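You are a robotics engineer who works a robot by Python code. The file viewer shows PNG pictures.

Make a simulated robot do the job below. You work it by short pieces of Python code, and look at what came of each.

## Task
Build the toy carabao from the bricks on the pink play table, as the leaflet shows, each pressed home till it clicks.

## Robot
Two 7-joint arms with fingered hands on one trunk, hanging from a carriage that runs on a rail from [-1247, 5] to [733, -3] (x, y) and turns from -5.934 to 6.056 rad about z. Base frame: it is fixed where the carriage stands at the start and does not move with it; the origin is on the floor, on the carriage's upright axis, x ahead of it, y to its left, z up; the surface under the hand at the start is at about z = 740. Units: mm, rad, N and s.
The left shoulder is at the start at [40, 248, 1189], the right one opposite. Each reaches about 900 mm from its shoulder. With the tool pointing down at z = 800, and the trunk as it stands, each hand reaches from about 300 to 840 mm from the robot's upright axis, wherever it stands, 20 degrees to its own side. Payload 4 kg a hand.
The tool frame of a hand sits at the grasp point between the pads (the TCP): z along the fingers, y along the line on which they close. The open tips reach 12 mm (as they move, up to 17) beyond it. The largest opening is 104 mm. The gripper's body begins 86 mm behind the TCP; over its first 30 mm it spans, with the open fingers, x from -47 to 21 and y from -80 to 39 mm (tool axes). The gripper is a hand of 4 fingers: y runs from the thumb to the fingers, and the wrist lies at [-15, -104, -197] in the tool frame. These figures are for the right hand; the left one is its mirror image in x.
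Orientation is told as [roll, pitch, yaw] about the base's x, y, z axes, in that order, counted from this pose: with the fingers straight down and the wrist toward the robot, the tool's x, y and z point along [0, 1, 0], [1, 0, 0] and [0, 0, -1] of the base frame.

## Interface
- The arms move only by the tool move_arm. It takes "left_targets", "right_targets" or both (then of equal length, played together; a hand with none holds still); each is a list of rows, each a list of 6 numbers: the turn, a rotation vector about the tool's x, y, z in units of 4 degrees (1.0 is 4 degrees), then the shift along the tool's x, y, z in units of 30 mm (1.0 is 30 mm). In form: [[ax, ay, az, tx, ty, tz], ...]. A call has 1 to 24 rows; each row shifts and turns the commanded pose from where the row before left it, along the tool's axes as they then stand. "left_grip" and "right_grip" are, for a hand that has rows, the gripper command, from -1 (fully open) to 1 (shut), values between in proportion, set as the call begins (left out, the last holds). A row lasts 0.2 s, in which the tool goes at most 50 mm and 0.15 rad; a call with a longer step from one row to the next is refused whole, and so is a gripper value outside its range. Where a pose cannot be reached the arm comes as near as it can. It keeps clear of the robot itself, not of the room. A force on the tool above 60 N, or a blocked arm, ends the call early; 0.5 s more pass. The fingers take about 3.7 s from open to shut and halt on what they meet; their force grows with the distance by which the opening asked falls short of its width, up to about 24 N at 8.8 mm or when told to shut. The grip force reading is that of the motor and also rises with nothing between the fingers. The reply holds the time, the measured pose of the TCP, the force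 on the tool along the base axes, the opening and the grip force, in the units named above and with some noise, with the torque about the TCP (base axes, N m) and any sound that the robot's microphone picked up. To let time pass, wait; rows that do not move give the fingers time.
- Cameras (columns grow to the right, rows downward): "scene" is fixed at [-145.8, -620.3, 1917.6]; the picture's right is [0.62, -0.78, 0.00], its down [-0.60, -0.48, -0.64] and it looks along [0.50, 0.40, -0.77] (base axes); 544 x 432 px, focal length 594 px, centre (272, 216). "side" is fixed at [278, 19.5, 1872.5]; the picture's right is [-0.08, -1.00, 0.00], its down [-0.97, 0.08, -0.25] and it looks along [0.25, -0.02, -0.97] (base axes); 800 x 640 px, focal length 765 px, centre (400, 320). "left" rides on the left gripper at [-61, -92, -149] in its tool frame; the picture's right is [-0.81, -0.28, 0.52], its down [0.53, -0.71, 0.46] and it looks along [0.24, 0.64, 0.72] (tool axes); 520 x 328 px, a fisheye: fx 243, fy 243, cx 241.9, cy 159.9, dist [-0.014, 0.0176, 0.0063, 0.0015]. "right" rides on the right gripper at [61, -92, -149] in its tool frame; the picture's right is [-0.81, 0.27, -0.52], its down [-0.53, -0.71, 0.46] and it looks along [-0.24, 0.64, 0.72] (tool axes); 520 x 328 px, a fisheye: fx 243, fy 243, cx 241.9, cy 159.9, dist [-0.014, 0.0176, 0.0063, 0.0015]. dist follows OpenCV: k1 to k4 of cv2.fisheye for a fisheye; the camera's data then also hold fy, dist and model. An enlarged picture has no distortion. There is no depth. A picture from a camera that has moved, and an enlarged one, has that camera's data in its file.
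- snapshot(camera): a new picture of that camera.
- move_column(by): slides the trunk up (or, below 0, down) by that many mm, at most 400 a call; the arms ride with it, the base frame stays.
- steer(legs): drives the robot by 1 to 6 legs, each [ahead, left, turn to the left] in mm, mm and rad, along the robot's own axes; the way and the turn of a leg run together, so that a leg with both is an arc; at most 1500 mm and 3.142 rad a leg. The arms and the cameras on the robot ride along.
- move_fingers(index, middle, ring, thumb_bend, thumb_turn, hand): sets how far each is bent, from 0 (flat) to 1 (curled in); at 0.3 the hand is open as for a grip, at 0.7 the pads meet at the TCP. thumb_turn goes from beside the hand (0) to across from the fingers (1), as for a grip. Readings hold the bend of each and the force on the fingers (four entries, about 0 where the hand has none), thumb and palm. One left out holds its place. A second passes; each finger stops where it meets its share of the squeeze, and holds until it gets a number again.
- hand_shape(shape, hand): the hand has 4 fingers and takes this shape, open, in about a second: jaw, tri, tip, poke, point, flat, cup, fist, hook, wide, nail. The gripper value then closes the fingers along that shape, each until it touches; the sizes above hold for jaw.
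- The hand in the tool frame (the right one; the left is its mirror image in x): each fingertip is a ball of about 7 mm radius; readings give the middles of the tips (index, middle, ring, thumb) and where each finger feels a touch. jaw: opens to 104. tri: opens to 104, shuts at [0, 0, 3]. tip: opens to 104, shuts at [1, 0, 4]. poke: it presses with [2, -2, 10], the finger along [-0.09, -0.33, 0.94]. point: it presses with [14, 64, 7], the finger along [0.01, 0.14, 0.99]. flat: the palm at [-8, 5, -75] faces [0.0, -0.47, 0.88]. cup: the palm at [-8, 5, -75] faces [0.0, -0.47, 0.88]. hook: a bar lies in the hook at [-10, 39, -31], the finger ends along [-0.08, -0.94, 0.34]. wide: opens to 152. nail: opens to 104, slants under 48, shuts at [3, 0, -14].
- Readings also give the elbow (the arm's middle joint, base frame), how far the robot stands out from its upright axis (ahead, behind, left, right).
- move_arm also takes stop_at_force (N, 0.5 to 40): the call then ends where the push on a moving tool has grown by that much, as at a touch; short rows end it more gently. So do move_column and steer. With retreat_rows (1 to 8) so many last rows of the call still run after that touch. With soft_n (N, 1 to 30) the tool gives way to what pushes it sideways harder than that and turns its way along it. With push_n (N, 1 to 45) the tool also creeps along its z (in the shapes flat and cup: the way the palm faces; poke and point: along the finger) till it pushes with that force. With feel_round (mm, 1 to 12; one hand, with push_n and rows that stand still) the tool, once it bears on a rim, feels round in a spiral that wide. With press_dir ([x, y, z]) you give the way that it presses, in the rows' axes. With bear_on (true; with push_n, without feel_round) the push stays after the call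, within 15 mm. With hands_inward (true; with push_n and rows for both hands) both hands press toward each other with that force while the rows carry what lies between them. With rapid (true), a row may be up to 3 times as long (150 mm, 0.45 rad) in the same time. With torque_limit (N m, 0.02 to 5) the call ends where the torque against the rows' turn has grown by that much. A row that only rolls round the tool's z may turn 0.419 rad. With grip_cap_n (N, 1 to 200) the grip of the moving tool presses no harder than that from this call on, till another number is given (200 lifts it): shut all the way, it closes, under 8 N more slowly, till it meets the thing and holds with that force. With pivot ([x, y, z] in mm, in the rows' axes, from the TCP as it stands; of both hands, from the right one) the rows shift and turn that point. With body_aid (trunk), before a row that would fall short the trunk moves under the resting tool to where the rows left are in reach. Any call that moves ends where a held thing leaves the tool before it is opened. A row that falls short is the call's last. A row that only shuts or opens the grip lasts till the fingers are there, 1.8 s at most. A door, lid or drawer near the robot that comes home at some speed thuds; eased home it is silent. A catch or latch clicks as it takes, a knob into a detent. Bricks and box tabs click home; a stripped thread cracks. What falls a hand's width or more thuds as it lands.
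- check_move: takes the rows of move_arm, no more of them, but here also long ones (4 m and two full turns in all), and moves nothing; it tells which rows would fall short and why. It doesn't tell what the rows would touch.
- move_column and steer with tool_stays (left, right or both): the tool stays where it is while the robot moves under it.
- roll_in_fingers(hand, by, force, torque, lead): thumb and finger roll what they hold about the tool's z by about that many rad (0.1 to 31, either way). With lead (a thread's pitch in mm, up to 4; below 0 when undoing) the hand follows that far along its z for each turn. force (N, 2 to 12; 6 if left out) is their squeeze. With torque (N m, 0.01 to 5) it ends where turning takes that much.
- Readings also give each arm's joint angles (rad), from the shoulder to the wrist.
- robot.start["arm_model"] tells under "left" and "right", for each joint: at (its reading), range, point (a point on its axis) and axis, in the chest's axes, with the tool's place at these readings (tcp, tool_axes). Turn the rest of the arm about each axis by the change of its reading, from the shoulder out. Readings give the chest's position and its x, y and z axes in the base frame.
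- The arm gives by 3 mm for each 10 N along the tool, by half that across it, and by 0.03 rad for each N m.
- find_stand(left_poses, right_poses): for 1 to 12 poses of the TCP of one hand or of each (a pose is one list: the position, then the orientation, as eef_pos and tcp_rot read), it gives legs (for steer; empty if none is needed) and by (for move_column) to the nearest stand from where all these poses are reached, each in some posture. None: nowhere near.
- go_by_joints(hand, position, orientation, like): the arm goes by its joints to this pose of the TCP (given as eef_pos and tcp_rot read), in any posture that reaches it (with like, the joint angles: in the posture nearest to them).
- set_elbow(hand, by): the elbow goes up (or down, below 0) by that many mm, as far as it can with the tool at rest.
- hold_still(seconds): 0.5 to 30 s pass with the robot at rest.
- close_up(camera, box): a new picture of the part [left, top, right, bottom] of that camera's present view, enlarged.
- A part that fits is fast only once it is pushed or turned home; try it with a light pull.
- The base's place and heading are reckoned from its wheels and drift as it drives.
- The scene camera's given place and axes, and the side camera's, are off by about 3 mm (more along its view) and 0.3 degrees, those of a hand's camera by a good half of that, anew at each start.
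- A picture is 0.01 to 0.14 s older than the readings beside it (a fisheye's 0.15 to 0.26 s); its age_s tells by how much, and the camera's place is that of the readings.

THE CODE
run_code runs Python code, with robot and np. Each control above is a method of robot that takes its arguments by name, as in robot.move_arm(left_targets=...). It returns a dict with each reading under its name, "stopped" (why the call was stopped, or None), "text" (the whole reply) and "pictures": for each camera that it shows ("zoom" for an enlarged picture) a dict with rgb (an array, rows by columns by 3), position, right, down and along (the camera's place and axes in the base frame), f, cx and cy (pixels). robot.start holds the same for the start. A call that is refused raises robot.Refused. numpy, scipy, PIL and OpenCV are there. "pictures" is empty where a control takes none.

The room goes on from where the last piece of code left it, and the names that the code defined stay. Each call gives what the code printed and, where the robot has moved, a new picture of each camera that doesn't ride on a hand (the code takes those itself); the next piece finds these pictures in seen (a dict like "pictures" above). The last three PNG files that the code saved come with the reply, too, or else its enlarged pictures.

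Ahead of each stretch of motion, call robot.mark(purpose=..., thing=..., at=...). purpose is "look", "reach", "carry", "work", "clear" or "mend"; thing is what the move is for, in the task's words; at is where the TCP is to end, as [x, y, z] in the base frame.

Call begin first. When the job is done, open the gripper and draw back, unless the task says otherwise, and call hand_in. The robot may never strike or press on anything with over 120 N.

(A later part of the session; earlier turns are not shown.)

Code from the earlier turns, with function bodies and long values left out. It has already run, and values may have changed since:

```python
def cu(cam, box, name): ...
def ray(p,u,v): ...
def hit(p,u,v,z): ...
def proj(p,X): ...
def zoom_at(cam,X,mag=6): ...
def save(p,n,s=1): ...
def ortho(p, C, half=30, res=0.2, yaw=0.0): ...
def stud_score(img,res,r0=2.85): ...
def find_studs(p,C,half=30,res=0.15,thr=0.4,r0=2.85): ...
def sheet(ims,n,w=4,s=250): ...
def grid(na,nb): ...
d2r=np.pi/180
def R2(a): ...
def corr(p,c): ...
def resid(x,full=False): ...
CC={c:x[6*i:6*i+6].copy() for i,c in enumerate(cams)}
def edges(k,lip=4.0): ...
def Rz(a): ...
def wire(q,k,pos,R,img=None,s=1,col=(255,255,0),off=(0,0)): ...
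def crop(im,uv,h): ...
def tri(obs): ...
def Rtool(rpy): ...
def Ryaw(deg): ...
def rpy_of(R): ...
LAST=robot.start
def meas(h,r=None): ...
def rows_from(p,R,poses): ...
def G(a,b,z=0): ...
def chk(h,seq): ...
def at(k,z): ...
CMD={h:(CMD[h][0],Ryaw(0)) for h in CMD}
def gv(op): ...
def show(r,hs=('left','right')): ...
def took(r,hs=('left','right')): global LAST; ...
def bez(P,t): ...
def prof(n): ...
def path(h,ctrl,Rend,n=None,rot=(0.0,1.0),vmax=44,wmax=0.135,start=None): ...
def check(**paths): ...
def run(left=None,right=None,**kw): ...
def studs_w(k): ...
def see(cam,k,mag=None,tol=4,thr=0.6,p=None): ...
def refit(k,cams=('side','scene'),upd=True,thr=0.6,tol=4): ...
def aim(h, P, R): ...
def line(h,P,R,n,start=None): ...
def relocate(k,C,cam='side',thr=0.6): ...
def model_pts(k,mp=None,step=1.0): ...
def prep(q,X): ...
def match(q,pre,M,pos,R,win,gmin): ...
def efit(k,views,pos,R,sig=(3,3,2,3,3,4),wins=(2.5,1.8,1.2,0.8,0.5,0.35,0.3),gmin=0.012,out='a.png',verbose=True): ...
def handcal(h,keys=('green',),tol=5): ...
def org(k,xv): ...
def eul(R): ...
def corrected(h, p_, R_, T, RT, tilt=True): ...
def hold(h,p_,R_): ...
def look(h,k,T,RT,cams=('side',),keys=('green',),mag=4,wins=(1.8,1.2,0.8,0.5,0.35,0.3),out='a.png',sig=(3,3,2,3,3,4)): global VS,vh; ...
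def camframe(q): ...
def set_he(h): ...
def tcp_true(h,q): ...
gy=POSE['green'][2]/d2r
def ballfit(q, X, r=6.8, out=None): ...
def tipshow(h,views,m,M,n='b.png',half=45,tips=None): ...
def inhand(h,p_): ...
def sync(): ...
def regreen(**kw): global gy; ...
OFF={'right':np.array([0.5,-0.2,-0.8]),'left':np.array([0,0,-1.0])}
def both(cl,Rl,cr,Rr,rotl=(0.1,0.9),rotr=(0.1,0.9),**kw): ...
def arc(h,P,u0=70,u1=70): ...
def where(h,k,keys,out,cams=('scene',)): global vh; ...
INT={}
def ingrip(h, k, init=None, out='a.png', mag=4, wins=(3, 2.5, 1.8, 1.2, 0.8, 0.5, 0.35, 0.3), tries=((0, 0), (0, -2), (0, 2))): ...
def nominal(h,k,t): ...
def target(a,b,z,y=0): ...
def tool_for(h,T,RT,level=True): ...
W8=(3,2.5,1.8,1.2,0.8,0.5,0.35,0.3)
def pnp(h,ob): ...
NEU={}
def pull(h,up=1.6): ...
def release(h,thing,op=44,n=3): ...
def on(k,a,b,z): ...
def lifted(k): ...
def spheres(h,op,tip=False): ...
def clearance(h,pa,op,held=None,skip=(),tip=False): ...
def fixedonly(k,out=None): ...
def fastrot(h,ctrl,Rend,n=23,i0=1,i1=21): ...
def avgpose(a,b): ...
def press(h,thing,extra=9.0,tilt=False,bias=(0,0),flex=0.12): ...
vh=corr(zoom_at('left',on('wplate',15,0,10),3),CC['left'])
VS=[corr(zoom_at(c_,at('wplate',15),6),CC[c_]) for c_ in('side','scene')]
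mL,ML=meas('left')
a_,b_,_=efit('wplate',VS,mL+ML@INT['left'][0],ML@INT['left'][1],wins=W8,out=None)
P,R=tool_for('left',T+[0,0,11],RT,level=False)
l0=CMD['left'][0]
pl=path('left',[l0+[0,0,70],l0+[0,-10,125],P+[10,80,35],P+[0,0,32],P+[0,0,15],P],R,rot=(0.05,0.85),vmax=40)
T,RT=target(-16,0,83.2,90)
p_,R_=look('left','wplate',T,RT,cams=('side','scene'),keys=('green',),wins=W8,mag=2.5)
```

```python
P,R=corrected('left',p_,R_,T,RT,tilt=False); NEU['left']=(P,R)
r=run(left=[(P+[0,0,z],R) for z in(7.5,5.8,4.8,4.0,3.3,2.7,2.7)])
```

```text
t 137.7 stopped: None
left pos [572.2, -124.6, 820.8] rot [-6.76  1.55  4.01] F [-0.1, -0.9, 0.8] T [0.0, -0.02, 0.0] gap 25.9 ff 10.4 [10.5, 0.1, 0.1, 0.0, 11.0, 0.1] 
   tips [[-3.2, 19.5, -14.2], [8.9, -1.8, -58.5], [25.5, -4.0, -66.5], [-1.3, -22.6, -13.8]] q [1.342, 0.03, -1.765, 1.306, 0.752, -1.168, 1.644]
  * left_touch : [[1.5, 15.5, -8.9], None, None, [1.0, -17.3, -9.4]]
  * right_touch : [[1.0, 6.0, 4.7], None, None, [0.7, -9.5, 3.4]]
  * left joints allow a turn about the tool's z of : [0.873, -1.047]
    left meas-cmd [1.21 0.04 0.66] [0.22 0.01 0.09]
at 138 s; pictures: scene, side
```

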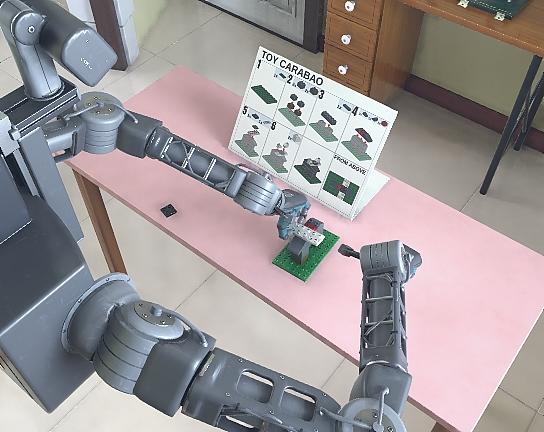

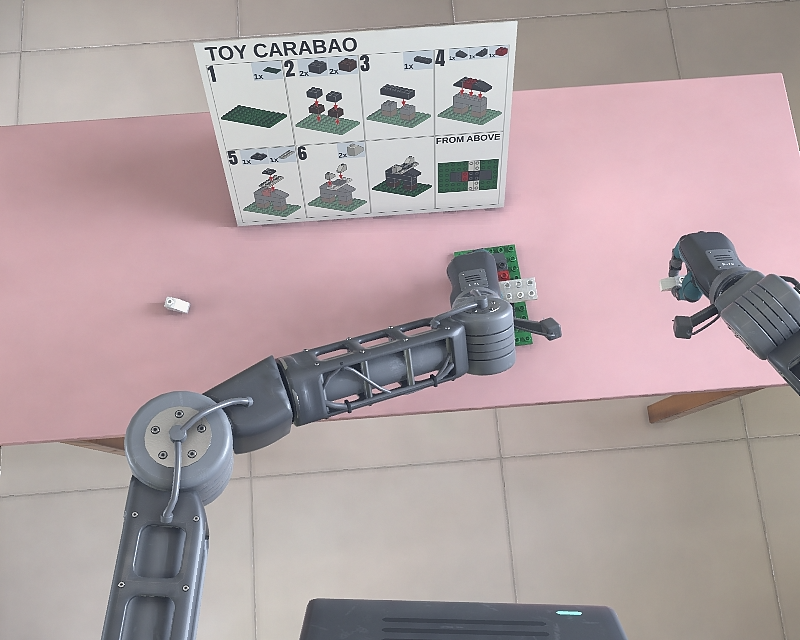

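```python
regreen(); T,RT=target(-16,0,83.2,90); hold('left',T+[0,0,3],RT)
p_,R_=look('left','wplate',T,RT,cams=('side','scene'),keys=('green',),wins=W8,mag=2.5); m,M=inhand('left',p_)
_=fixedonly('wplate')
```

```text
green side 10 [ 0.06 -0.04]
  green scene 32 [-0.02 -0.01]
green change [ 0.01 -0.02] -0.01
pnp left 40 c [-1.14  2.25 -1.17 -0.13  0.05  0.08] rms 0.087
fit wplate dx [-2.66 -0.03  2.89 -4.96 -0.99 -1.95] sd [0.06 0.02 0.09 0.16 0.12 0.09] inliers [(337, 645)]
  hand only: off [-2.61 -0.31  5.91] rot [-4.94 -1.08 -1.91]
fit wplate dx [ 0.24  0.09 -0.43 -0.48 -0.08 -0.12] sd [0.02 0.01 0.03 0.06 0.06 0.04] inliers [(339, 645), (303, 645), (446, 681)]
  all: off [-2.37 -0.24  5.48] rot [-5.42 -1.17 -2.02]
  in hand [-25.5   -3.86  -4.3 ]
true tcp [ 569.97 -125.15  821.45] [-6.88  1.62  3.92] in hand [-25.04  -1.55  -3.71] true-cmd [-1.02 -0.52  1.31]
fit wplate dx [ 0.04  0.03 -0.06 -0.15  0.05 -0.04] sd [0.02 0.01 0.04 0.06 0.07 0.04] inliers [(316, 645), (461, 681)]
  fixed only: off [-2.33 -0.22  5.41] rot [-5.57 -1.12 -2.06]
at 138 s; pictures: a.png
```

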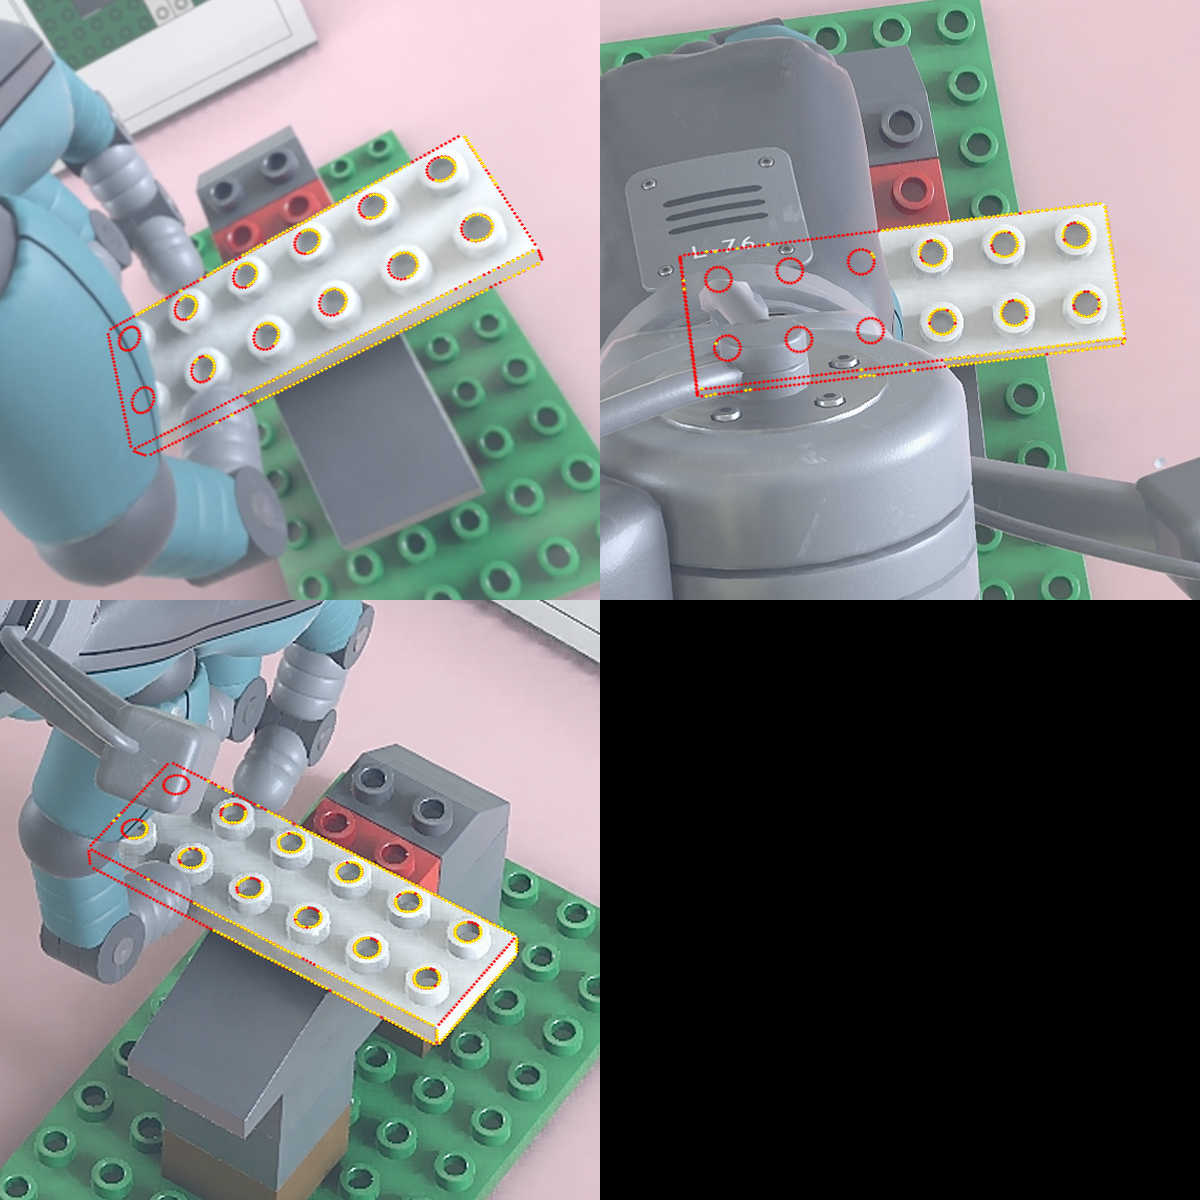

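```python
P,R=corrected('left',p_,R_,T+[0,0,5.4],RT,tilt=True)
robot.mark(purpose='mend',thing='white 2x6 plate',at=(P-[0,0,2.5]).tolist())
r=run(left=line('left',P,R,3)+[(P,R)]*2)
```

```text
t 138.9 stopped: None
left pos [572.3, -122.8, 822.1] rot [-1.2   2.23  6.25] F [0.4, 0.2, 0.2] T [-0.06, 0.01, -0.05] gap 25.9 ff 11.0 [10.2, 0.0, 0.0, 0.1, 11.0, 0.0] 
   tips [[-2.8, 20.1, -13.2], [8.9, -1.8, -58.5], [25.5, -4.0, -66.5], [-1.3, -22.6, -13.8]] q [1.339, -0.038, -1.747, 1.222, 0.777, -1.271, 1.587]
  * left_mean force : [0.03, 0.57, 0.41]
  * left_touch : [[1.4, 15.2, -7.7], None, None, [1.2, -17.7, -8.2]]
  * right_mean force : [-0.15, -0.29, 0.15]
  * right_touch : [[-0.4, 5.2, 4.0], None, None, [-1.0, -9.4, 2.7]]
  * left joints allow a turn about the tool's z of : [1.92, -0.698]
    left meas-cmd [-0.03  0.96 -0.34] [0.25 0.12 0.07]
at 139 s; pictures: scene, side
```

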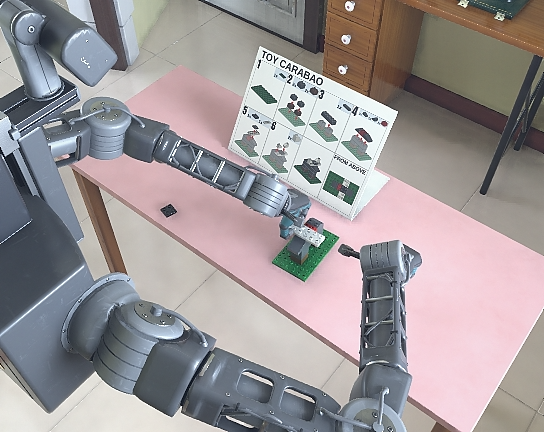

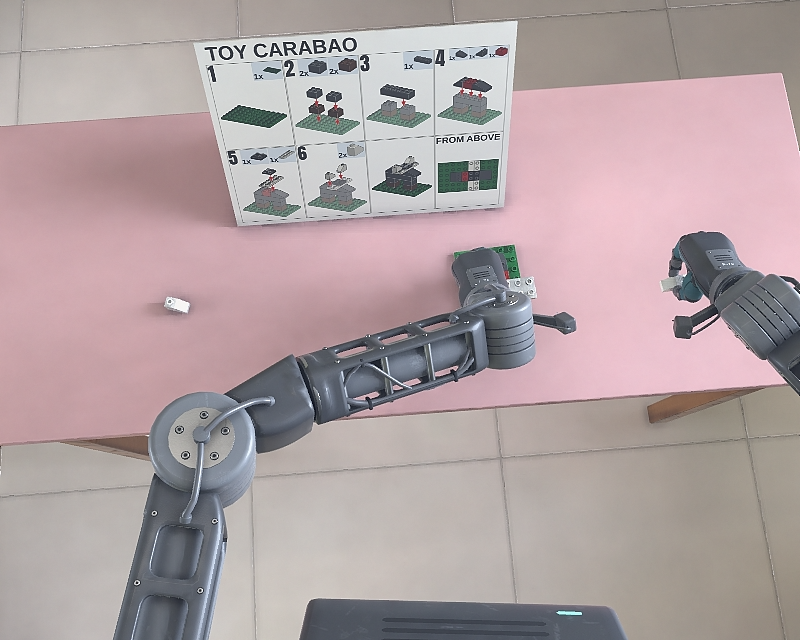

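```python
regreen(); T,RT=target(-16,0,83.2,90); hold('left',T+[0,0,5],RT)
p_,R_=look('left','wplate',T,RT,cams=('side','scene'),keys=('green',),wins=W8,mag=2.5); m,M=inhand('left',p_)
_=fixedonly('wplate')
```

```text
green side 4 [-0.43  0.28]
  green scene 32 [-0.46  0.34]
green change [-0.44  0.32] -0.04
pnp left 40 c [-0.5   2.37 -0.06  0.03  0.18 -0.02] rms 0.089
fit wplate dx [-0.31 -0.04 -0.45  0.86 -0.98 -0.02] sd [0.05 0.02 0.09 0.17 0.12 0.09] inliers [(351, 645)]
  hand only: off [-0.25  0.01  4.55] rot [ 0.86 -0.98 -0.03]
fit wplate dx [ 0.42 -0.03 -0.77  0.04  0.04 -0.08] sd [0.03 0.01 0.04 0.07 0.07 0.04] inliers [(339, 645), (208, 681), (411, 681)]
  all: off [ 0.16 -0.02  3.78] rot [ 0.9  -0.94 -0.1 ]
  in hand [-26.19  -2.94  -3.71]
true tcp [ 571.   -123.95  822.75] [-1.38  2.21  6.11] in hand [-25.19  -1.44  -3.07] true-cmd [-1.32 -0.19  0.31]
fit wplate dx [ 0.09  0.02 -0.13 -0.14  0.1  -0.14] sd [0.03 0.01 0.05 0.08 0.08 0.05] inliers [(210, 681), (412, 681)]
  fixed only: off [ 0.25 -0.01  3.64] rot [ 0.76 -0.84 -0.24]
at 139 s; pictures: a.png
```

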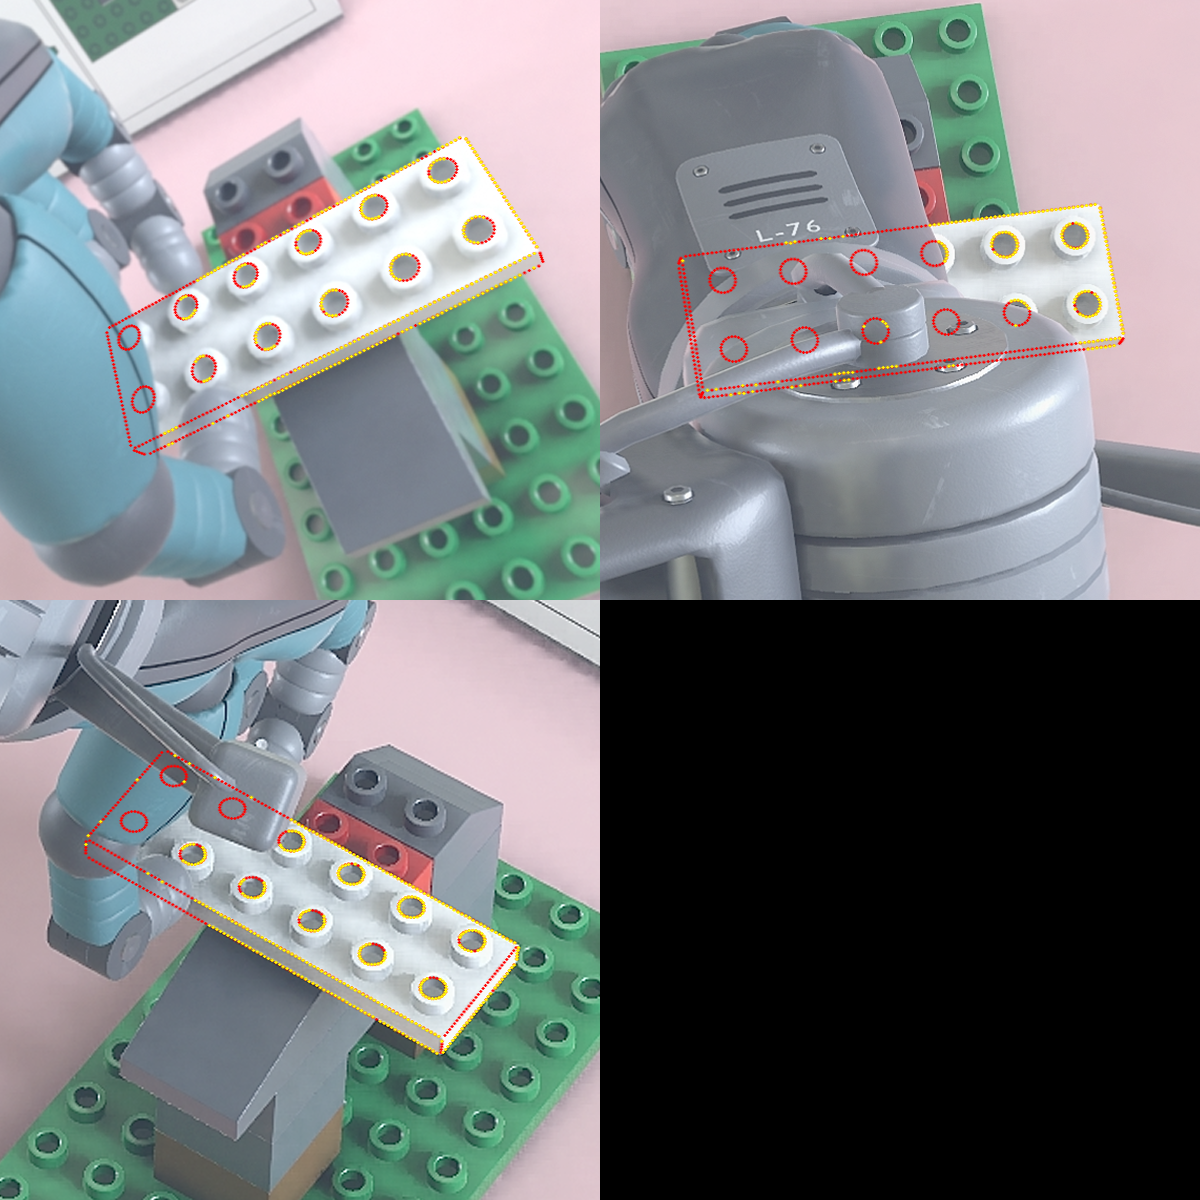

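```python
P,R=CMD['left']
robot.mark(purpose='carry',thing='white 2x6 plate',at=(P-[0,0,1.2]).tolist())
r=run(left=[(P-[0,0,d],R) for d in(0.6,1.2,1.2)])
```

```text
t 139.7 stopped: None
left pos [571.8, -123.6, 821.7] rot [-1.2   2.12  6.13] F [0.3, 0.0, 1.2] T [0.04, 0.0, 0.01] gap 25.9 ff 9.9 [10.5, 0.0, 0.0, 0.0, 11.4, 0.0] 
   tips [[-2.8, 20.1, -13.2], [8.9, -1.8, -58.5], [25.5, -4.0, -66.5], [-1.3, -22.6, -13.8]] q [1.292, -0.03, -1.689, 1.222, 0.719, -1.297, 1.555]
  * left_touch : [[0.5, 14.3, -8.2], None, None, [0.7, -16.9, -9.9]]
  * right_touch : [[0.2, 6.6, 3.8], None, None, [0.0, -9.0, 2.6]]
  * left joints allow a turn about the tool's z of : [2.094, -0.698]
    left meas-cmd [-0.53  0.16  0.46] [ 0.27  0.01 -0.05]
at 140 s; pictures: scene, side
```

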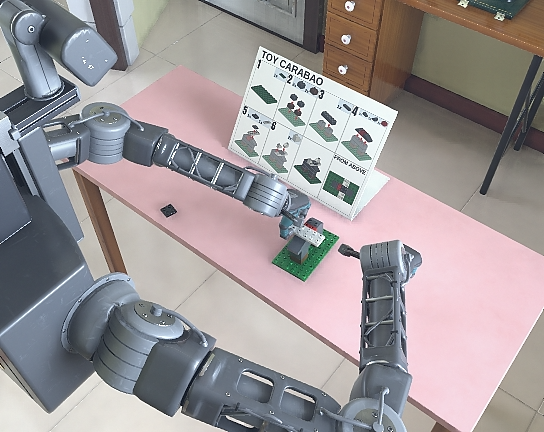

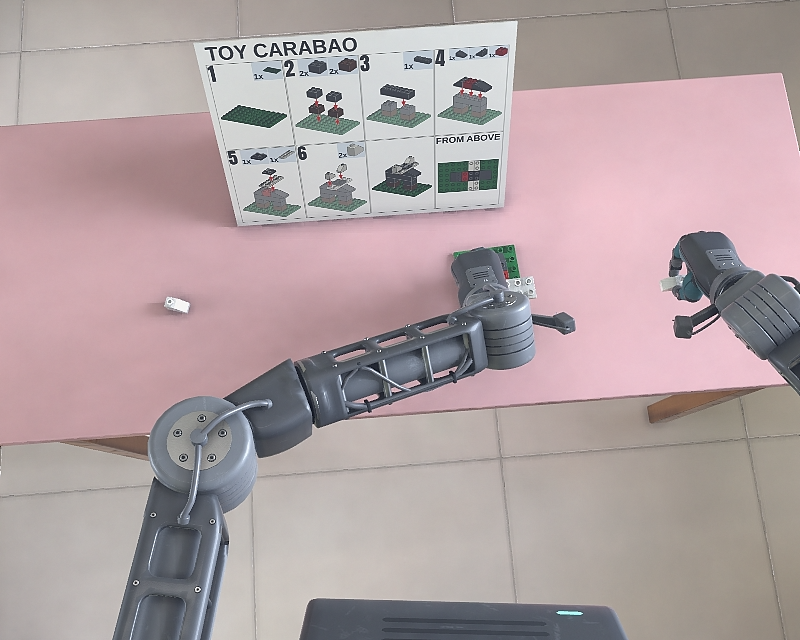

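```python
regreen(); T,RT=target(-16,0,83.2,90); hold('left',T+[0,0,3],RT)
p_,R_=look('left','wplate',T,RT,cams=('side','scene'),keys=('green',),wins=W8,mag=2.5); m,M=inhand('left',p_)
_=fixedonly('wplate')
```

```text
green side 4 [0.17 0.54]
  green scene 34 [-0.11  0.54]
green change [0.12 0.54] 0.02
pnp left 40 c [-0.32  2.43  0.77 -0.07  0.09  0.05] rms 0.086
fit wplate dx [-0.34 -0.06  1.33  0.15 -1.25 -0.01] sd [0.05 0.02 0.09 0.17 0.11 0.09] inliers [(326, 645)]
  hand only: off [-0.27 -0.05  4.33] rot [ 0.15 -1.25 -0.01]
fit wplate dx [ 0.33  0.03 -0.58 -0.1   0.12  0.04] sd [0.03 0.01 0.04 0.07 0.07 0.04] inliers [(335, 645), (190, 681), (423, 681)]
  all: off [ 0.06 -0.03  3.75] rot [ 0.05 -1.14  0.03]
  in hand [-24.93  -2.24  -4.15]
true tcp [ 571.1  -123.38  822.18] [-1.45  2.1   6.11] in hand [-25.23  -1.54  -3.58] true-cmd [-1.23  0.37  0.94]
fit wplate dx [ 0.14  0.03 -0.2  -0.21  0.13 -0.15] sd [0.03 0.01 0.05 0.08 0.08 0.05] inliers [(199, 681), (433, 681)]
  fixed only: off [ 0.2  -0.01  3.56] rot [-0.16 -1.01 -0.12]
at 140 s; pictures: a.png
```

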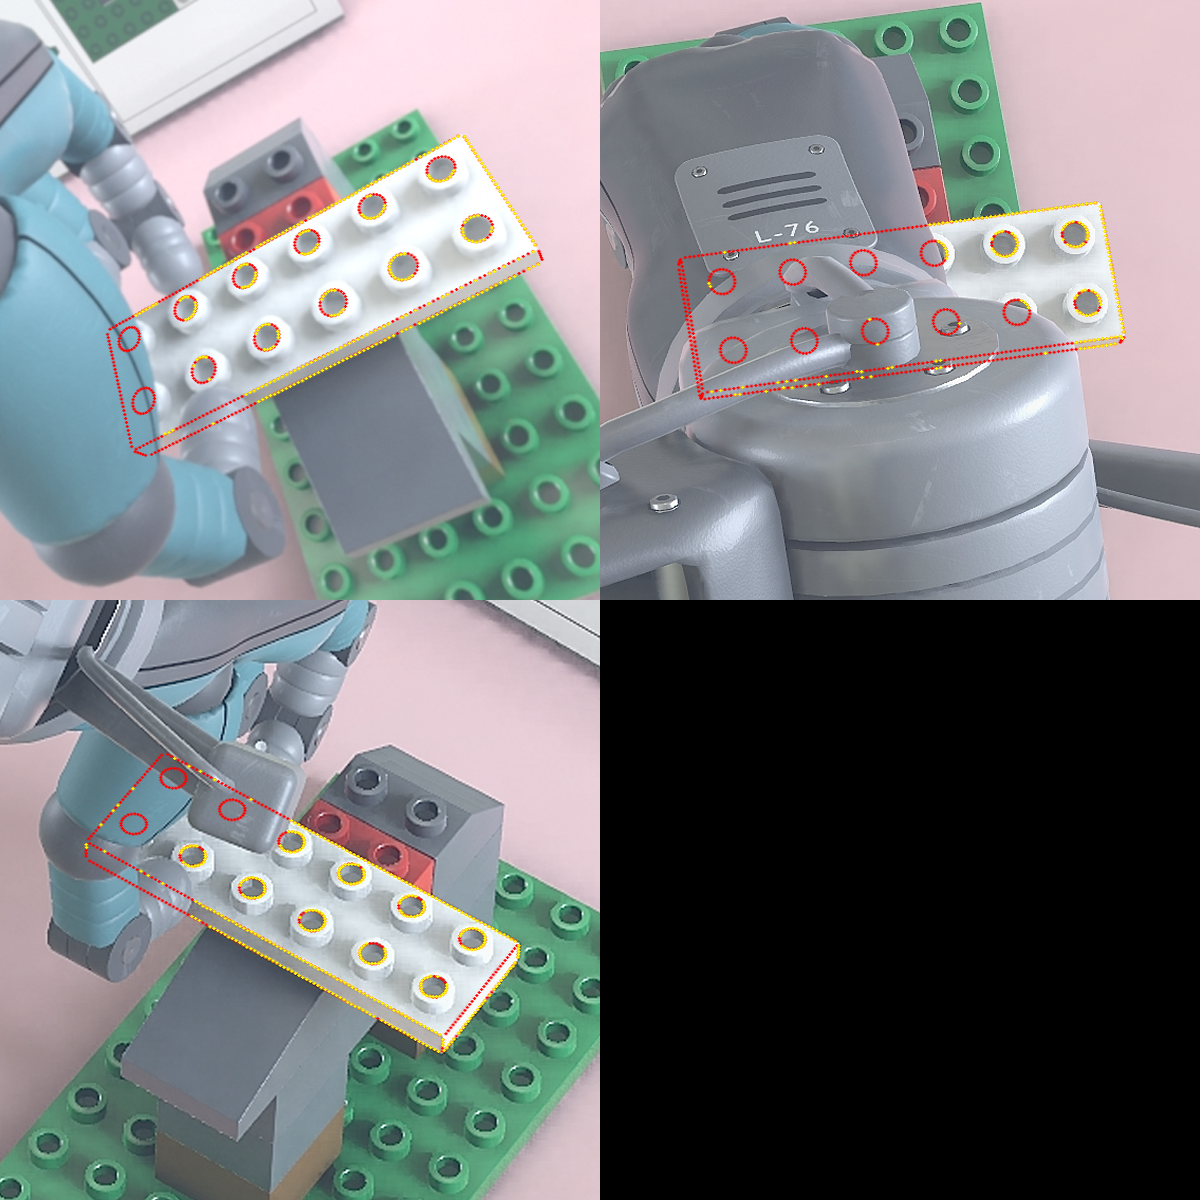

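```python
P,R=CMD['left']
Rp=Ryaw(gy); Pc=G(-16,0,0); Pc[2]=836.5; Pc=Pc-Rp@np.array([-2.5,-0.3,0])-np.array([-1.2,0.1,0])
robot.mark(purpose='reach',thing='middle of the white 2x6 plate',at=(Pc-[0,0,5]).tolist())
r=run(left=[(P+[0,0,d],R) for d in(0.5,0.8,1.0,3,8,13,15.3)],left_grip=gv(42))
r=run(left=line('left',Pc,Rp,5)+[(Pc,Rp)],left_grip=gv(13))
```

```text
t 142.1 stopped: None
left pos [573.6, -122.8, 834.4] rot [-1.32  2.12  6.25] F [-0.1, 0.3, 0.1] T [0.0, 0.0, 0.03] gap 41.9 ff 0.0 [0.1, 0.0, 0.0, 0.1, 0.0, 0.0] 
   tips [[-1.8, 28.0, -13.0], [9.3, -4.5, -47.4], [24.7, -6.8, -56.2], [-0.5, -29.6, -14.8]] q [1.265, -0.021, -1.614, 1.239, 0.679, -1.344, 1.513]
  * right_touch : [[1.8, 6.1, 4.1], None, None, [-0.2, -9.7, 2.9]]
  * left joints allow a turn about the tool's z of : [2.094, -0.873]
    left meas-cmd [ 1.27  0.96 -2.14] [ 0.15 -0.01  0.07]
t 143.7 stopped: None
left pos [574.1, -146.7, 835.6] rot [0.06 0.29 3.38] F [-0.4, 0.1, 0.8] T [0.01, 0.01, -0.02] gap 12.5 ff 0.0 [0.1, 0.0, 0.1, 0.1, 0.0, 0.0] 
   tips [[-3.6, 13.9, -13.8], [9.3, -4.5, -47.4], [24.7, -6.8, -56.2], [-3.1, -14.2, -14.7]] q [1.265, -0.093, -1.628, 1.169, 0.654, -1.325, 1.477]
  * right_touch : [[0.4, 6.5, 3.5], None, None, [-0.1, -9.1, 4.2]]
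  * left joints allow a turn about the tool's z of : [1.92, -0.698]
    left meas-cmd [ 0.4  -0.62 -0.9 ] [0.04 0.29 0.23]
at 144 s; pictures: scene, side
```

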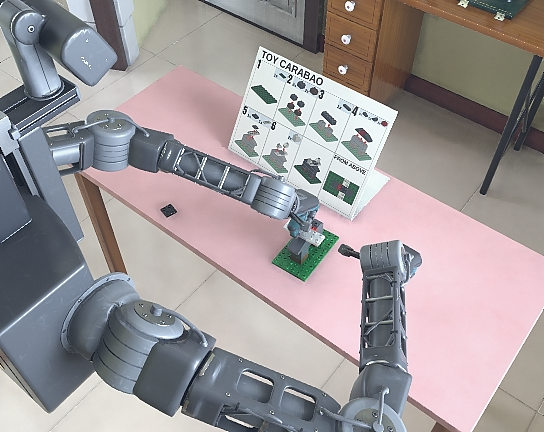

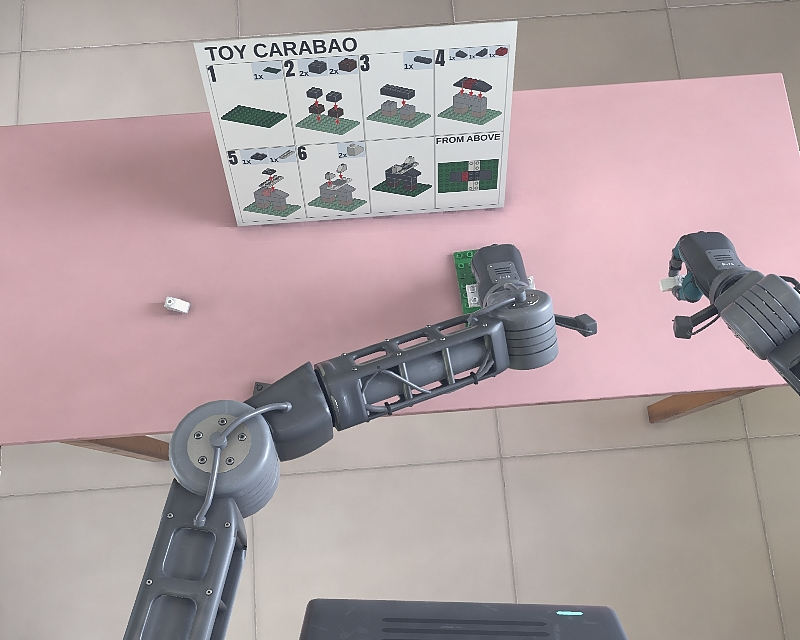

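```python
regreen(); T,RT=target(-16,0,83.2,90); hold('left',T+[0,0,3.5],RT)
p_,R_=look('left','wplate',T,RT,cams=('scene',),keys=('green',),wins=W8,mag=2.5); m,M=inhand('left',p_)
tipshow('left',[vh,corr(zoom_at('right',T,5),CC['right'])],m,M,'b.png',45)
print('tips in plate axes',[(Rz(gy*d2r).T@(m+M@np.array(LAST['left_fingertips'][i])-T)) for i in(0,3)])
```

```text
green side 7 [-0.18  0.22]
  green scene 34 [-0.33 -0.01]
green change [-0.15  0.04] 0.06
pnp left 40 c [-1.31  2.24 -0.42  0.08  0.25 -0.14] rms 0.081
fit wplate dx [-0.89 -0.48  1.49 -1.65 -1.11 -0.09] sd [0.09 0.05 0.15 0.22 0.15 0.12] inliers [(217, 645)]
  hand only: off [-0.82 -0.58  4.99] rot [-1.65 -1.12 -0.07]
fit wplate dx [ 0.13 -0.01 -0.17  0.15 -0.15  0.03] sd [0.05 0.03 0.08 0.06 0.08 0.04] inliers [(226, 645), (329, 681)]
  all: off [-0.69 -0.57  4.83] rot [-1.49 -1.26 -0.05]
  in hand [-2.2  -2.7   8.08]
true tcp [ 572.72 -145.76  836.14] [-0.26  0.21  3.31] in hand [-3.18 -1.38  8.64] true-cmd [-0.98  0.32 -0.36]
tips in plate axes [array([14.65, -0.83, 27.21]), array([-13.45,  -0.37,  28.21])]
at 144 s; pictures: a.png, b.png
```

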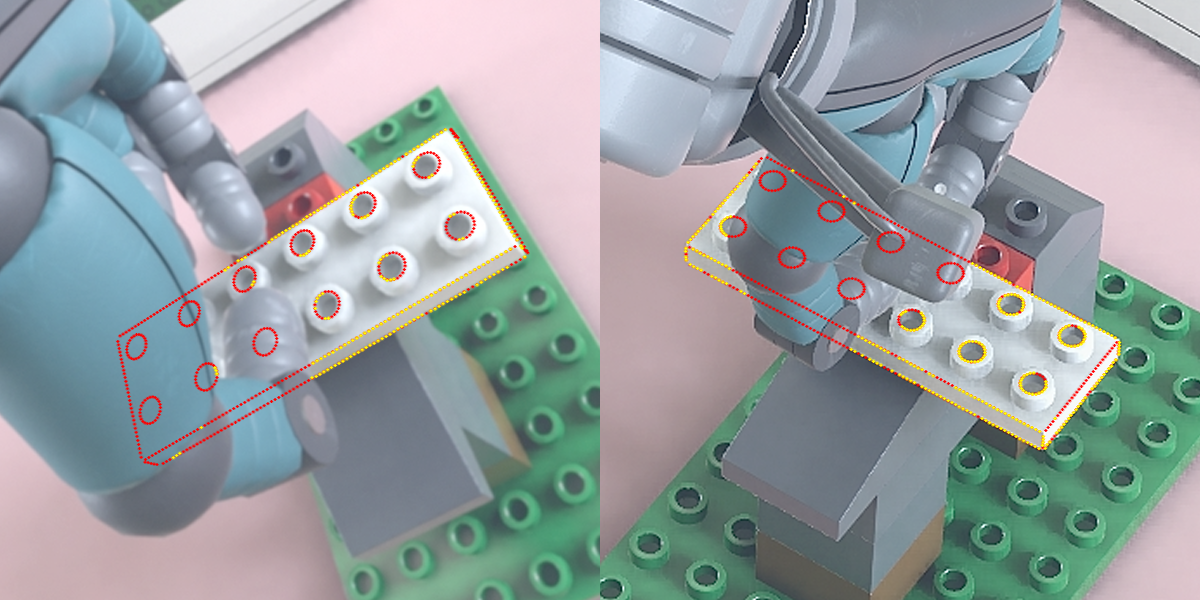

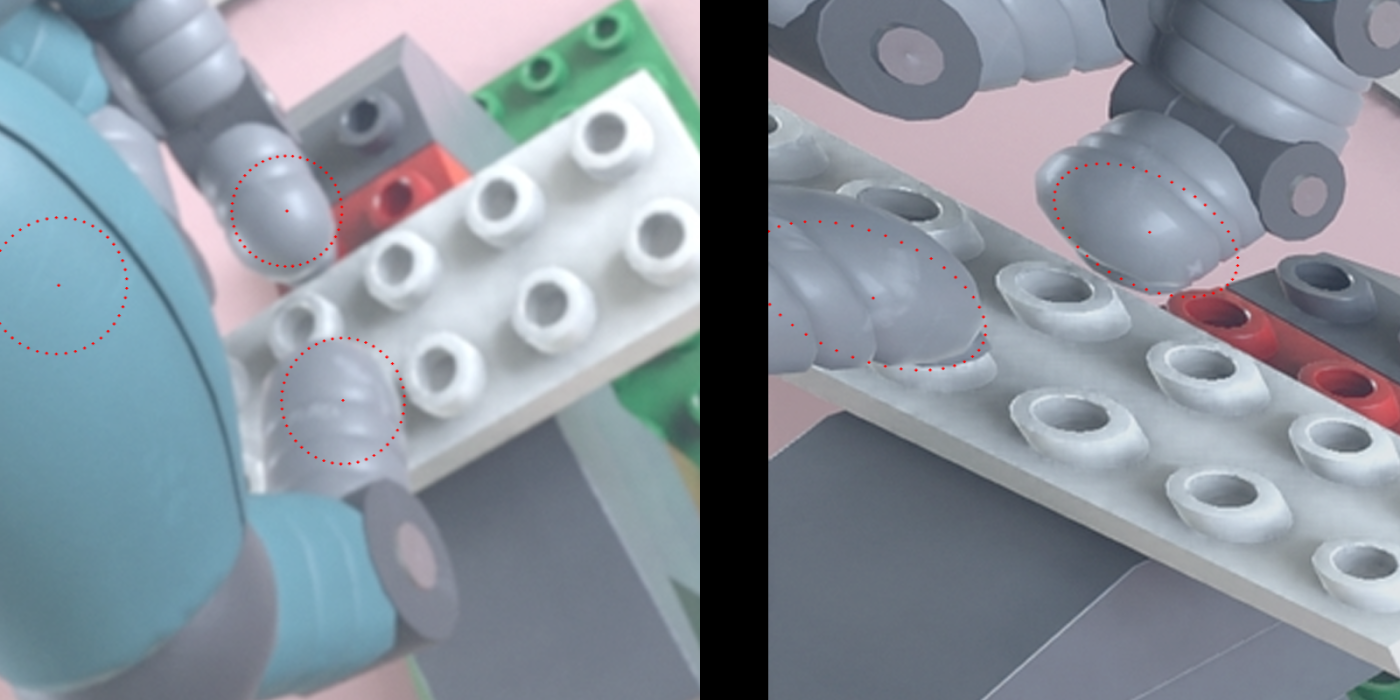

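```python
VS=[corr(zoom_at(c_,T,6),CC[c_]) for c_ in('side','scene')]
p_,R_,n=efit('wplate',VS,T+[0,0,3.8],R_,wins=(1.2,0.8,0.5,0.3),out=None); print(p_-T,eul(R_@RT.T))
if np.linalg.norm((p_-T)[:2])<0.8:
    P,R=CMD['left']; P=P+[-1.3,0.4,0]; P[2]=828.3; NEU['left']=(P,R); u=np.array([0.8,-0.6,0])
    robot.mark(purpose='work',thing='white 2x6 plate',at=P.tolist())
    r=run(left=[(P+[0,0,z]-u*0.15*max(0,2-z),R) for z in(6,4.5,3,1,-1.5,-4,-6.5,-9.5)])
```

```text
fit wplate dx [ 0.12 -0.01 -0.17  0.16 -0.06  0.09] sd [0.03 0.02 0.04 0.05 0.1  0.03] inliers [(177, 681), (319, 681)]
[ 0.13 -0.01  3.63] [-1.34 -1.32  0.04]
t 145.8 stopped: None
left pos [572.4, -145.4, 825.7] rot [-0.11 -0.23  3.27] F [-0.1, 0.6, 13.3] T [0.03, -0.03, 0.0] gap 14.9 ff 0.1 [6.8, 0.0, 0.0, 0.0, 7.8, 0.0] 
   tips [[-2.9, 14.1, -14.6], [9.3, -4.5, -47.4], [24.5, -7.0, -54.8], [-2.1, -14.6, -15.7]] q [1.216, -0.087, -1.597, 1.173, 0.592, -1.33, 1.468]
  * left_touch : [[-0.9, 8.6, -8.9], None, None, [-0.1, -9.7, -8.9]]
  * right_touch : [[1.1, 5.7, 4.1], None, None, [0.5, -9.2, 2.8]]
  * left joints allow a turn about the tool's z of : [1.92, -0.698]
    left meas-cmd [ 1.38 -0.76  6.9 ] [-0.1  -0.24  0.12]
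at 146 s; pictures: scene, side, 768_zoom.png, 769_zoom.png
```

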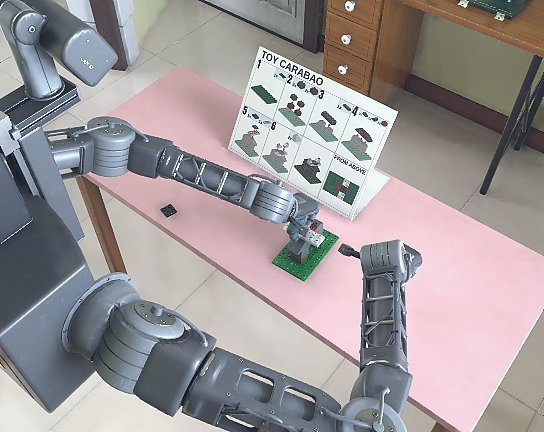

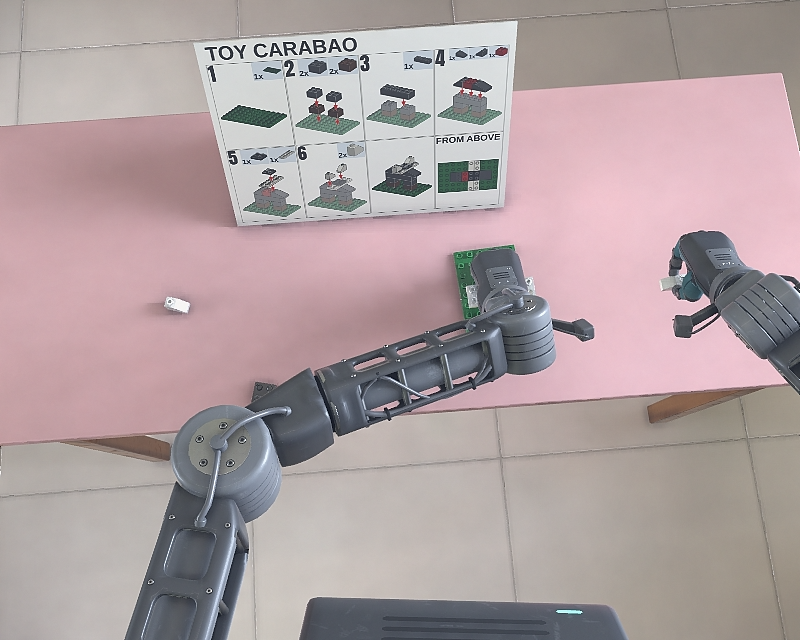

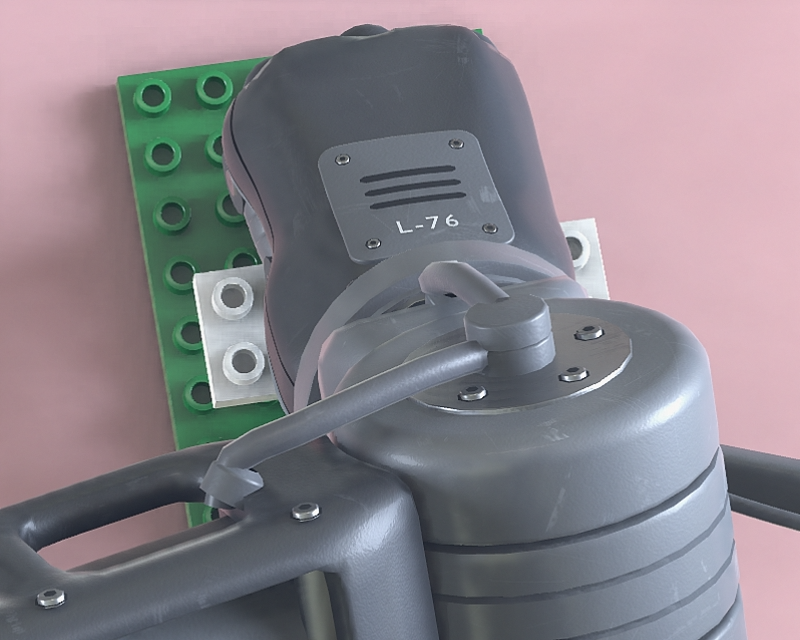

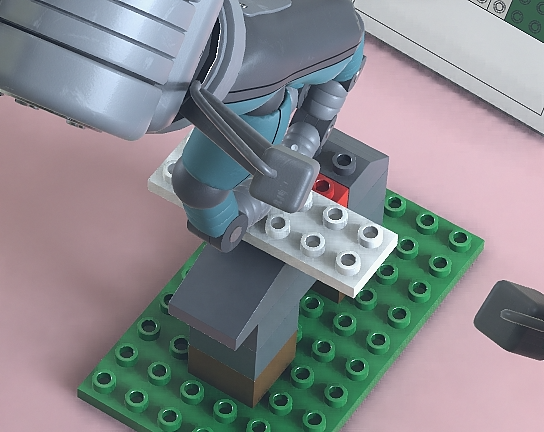

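```python
regreen(); T,RT=target(-16,0,83.2,90); hold('left',T+[0,0,0.5],RT)
p_,R_=look('left','wplate',T,RT,cams=('side','scene'),keys=('green',),wins=W8,mag=2.5); m,M=inhand('left',p_)
_=fixedonly('wplate')
save(zoom_at('right',T,5),'b.png',1.6)
```

```text
green side 6 [0.03 0.11]
  green scene 32 [-0.01 -0.06]
green change [ 0.   -0.02] -0.0
pnp left 40 c [-2.41  2.21 -0.48  0.05  0.19 -0.01] rms 0.073
fit wplate dx [-0.66 -0.48  1.32 -2.41 -0.17 -0.16] sd [0.09 0.05 0.14 0.2  0.15 0.12] inliers [(212, 645)]
  hand only: off [-0.65 -0.61  1.82] rot [-2.41 -0.17 -0.16]
fit wplate dx [ 0.69  0.48 -1.08  0.19 -0.38  0.06] sd [0.02 0.01 0.04 0.06 0.08 0.03] inliers [(202, 645), (204, 645), (268, 681)]
  all: off [ 0.06 -0.12  0.75] rot [-2.21 -0.55 -0.1 ]
  in hand [-3.19 -0.35  2.26]
true tcp [ 571.03 -145.93  825.77] [-0.6  -0.15  3.16] in hand [-2.71  1.06  2.36] true-cmd [ 0.01 -1.29  6.97]
fit wplate dx [ 0.01  0.   -0.02 -0.02  0.28  0.01] sd [0.02 0.02 0.04 0.06 0.1  0.03] inliers [(206, 645), (277, 681)]
  fixed only: off [ 0.05 -0.12  0.73] rot [-2.23 -0.28 -0.09]
at 146 s; pictures: a.png, b.png
```

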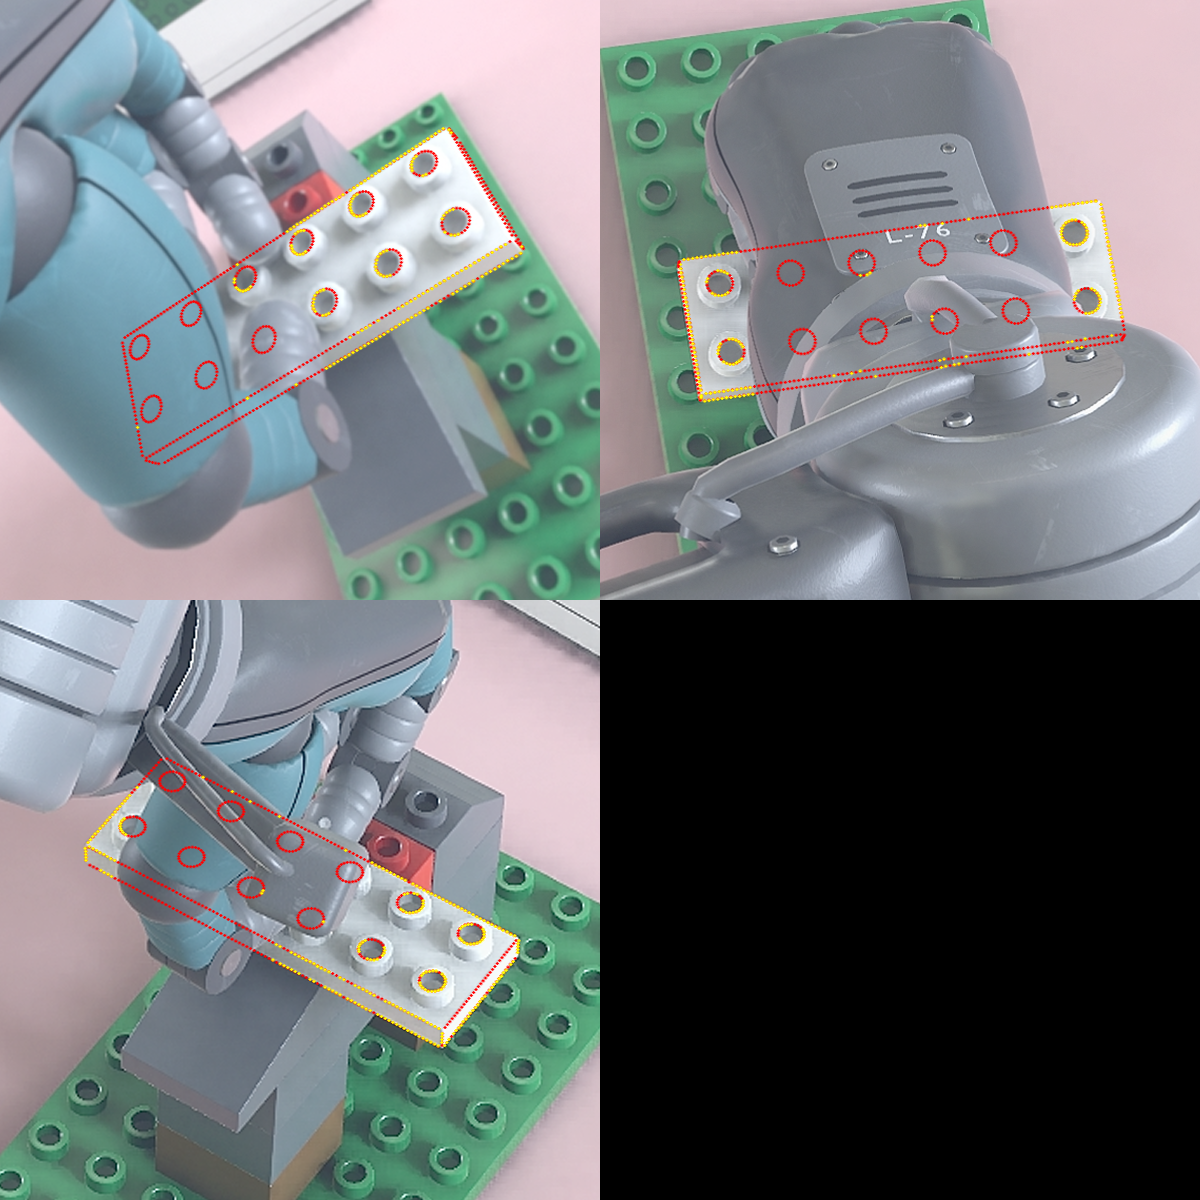

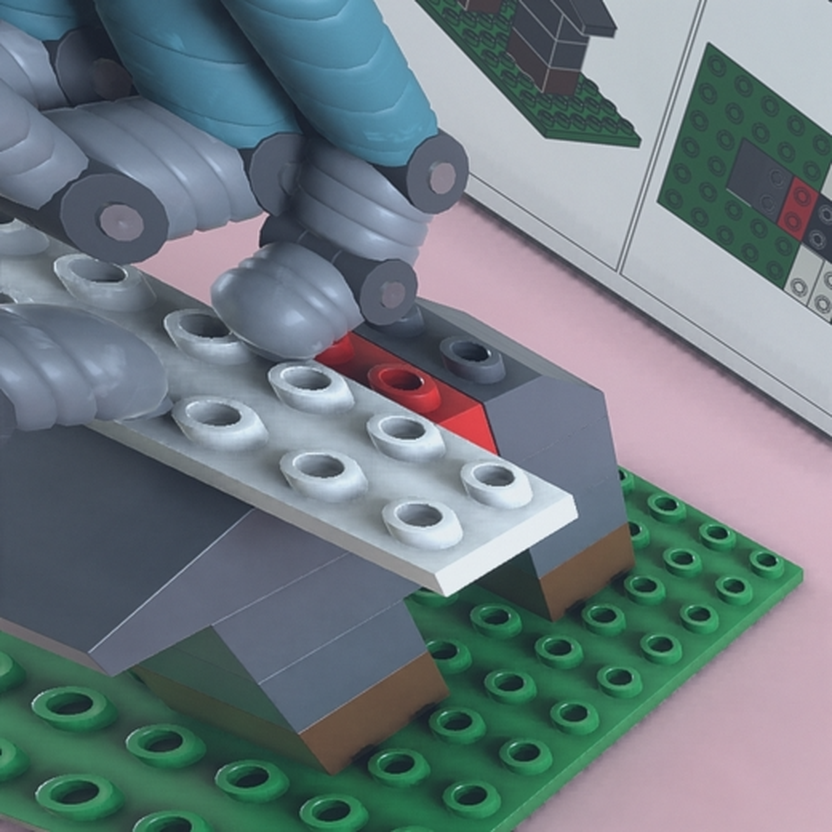

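```python
P,R=CMD['left']
r=run(left=[(P+np.array([-0.5,-1.0,-5.0])*f,R) for f in(0.35,0.7,1)])
```

```text
t 146.6 stopped: None
left pos [572.9, -145.5, 824.7] rot [-0.11 -0.34  3.32] F [-2.7, 3.8, 22.0] T [-0.02, 0.06, 0.05] gap 13.1 ff 0.0 [11.3, 0.0, 0.1, 0.1, 12.8, 0.1] 
   tips [[-2.5, 13.0, -13.9], [9.3, -4.5, -47.4], [24.5, -7.0, -54.8], [-2.1, -14.6, -15.7]] q [1.216, -0.091, -1.595, 1.168, 0.588, -1.328, 1.468]
  * left_touch : [[-0.4, 7.7, -8.7], None, None, [2.2, -10.7, -8.9]]
  * right_touch : [[1.5, 6.1, 4.1], None, None, [1.4, -8.8, 2.8]]
  * left joints allow a turn about the tool's z of : [1.92, -0.698]
  * heard : click
    left meas-cmd [ 2.38  0.14 10.9 ] [-0.1  -0.35  0.17]
at 147 s; pictures: scene, side
```

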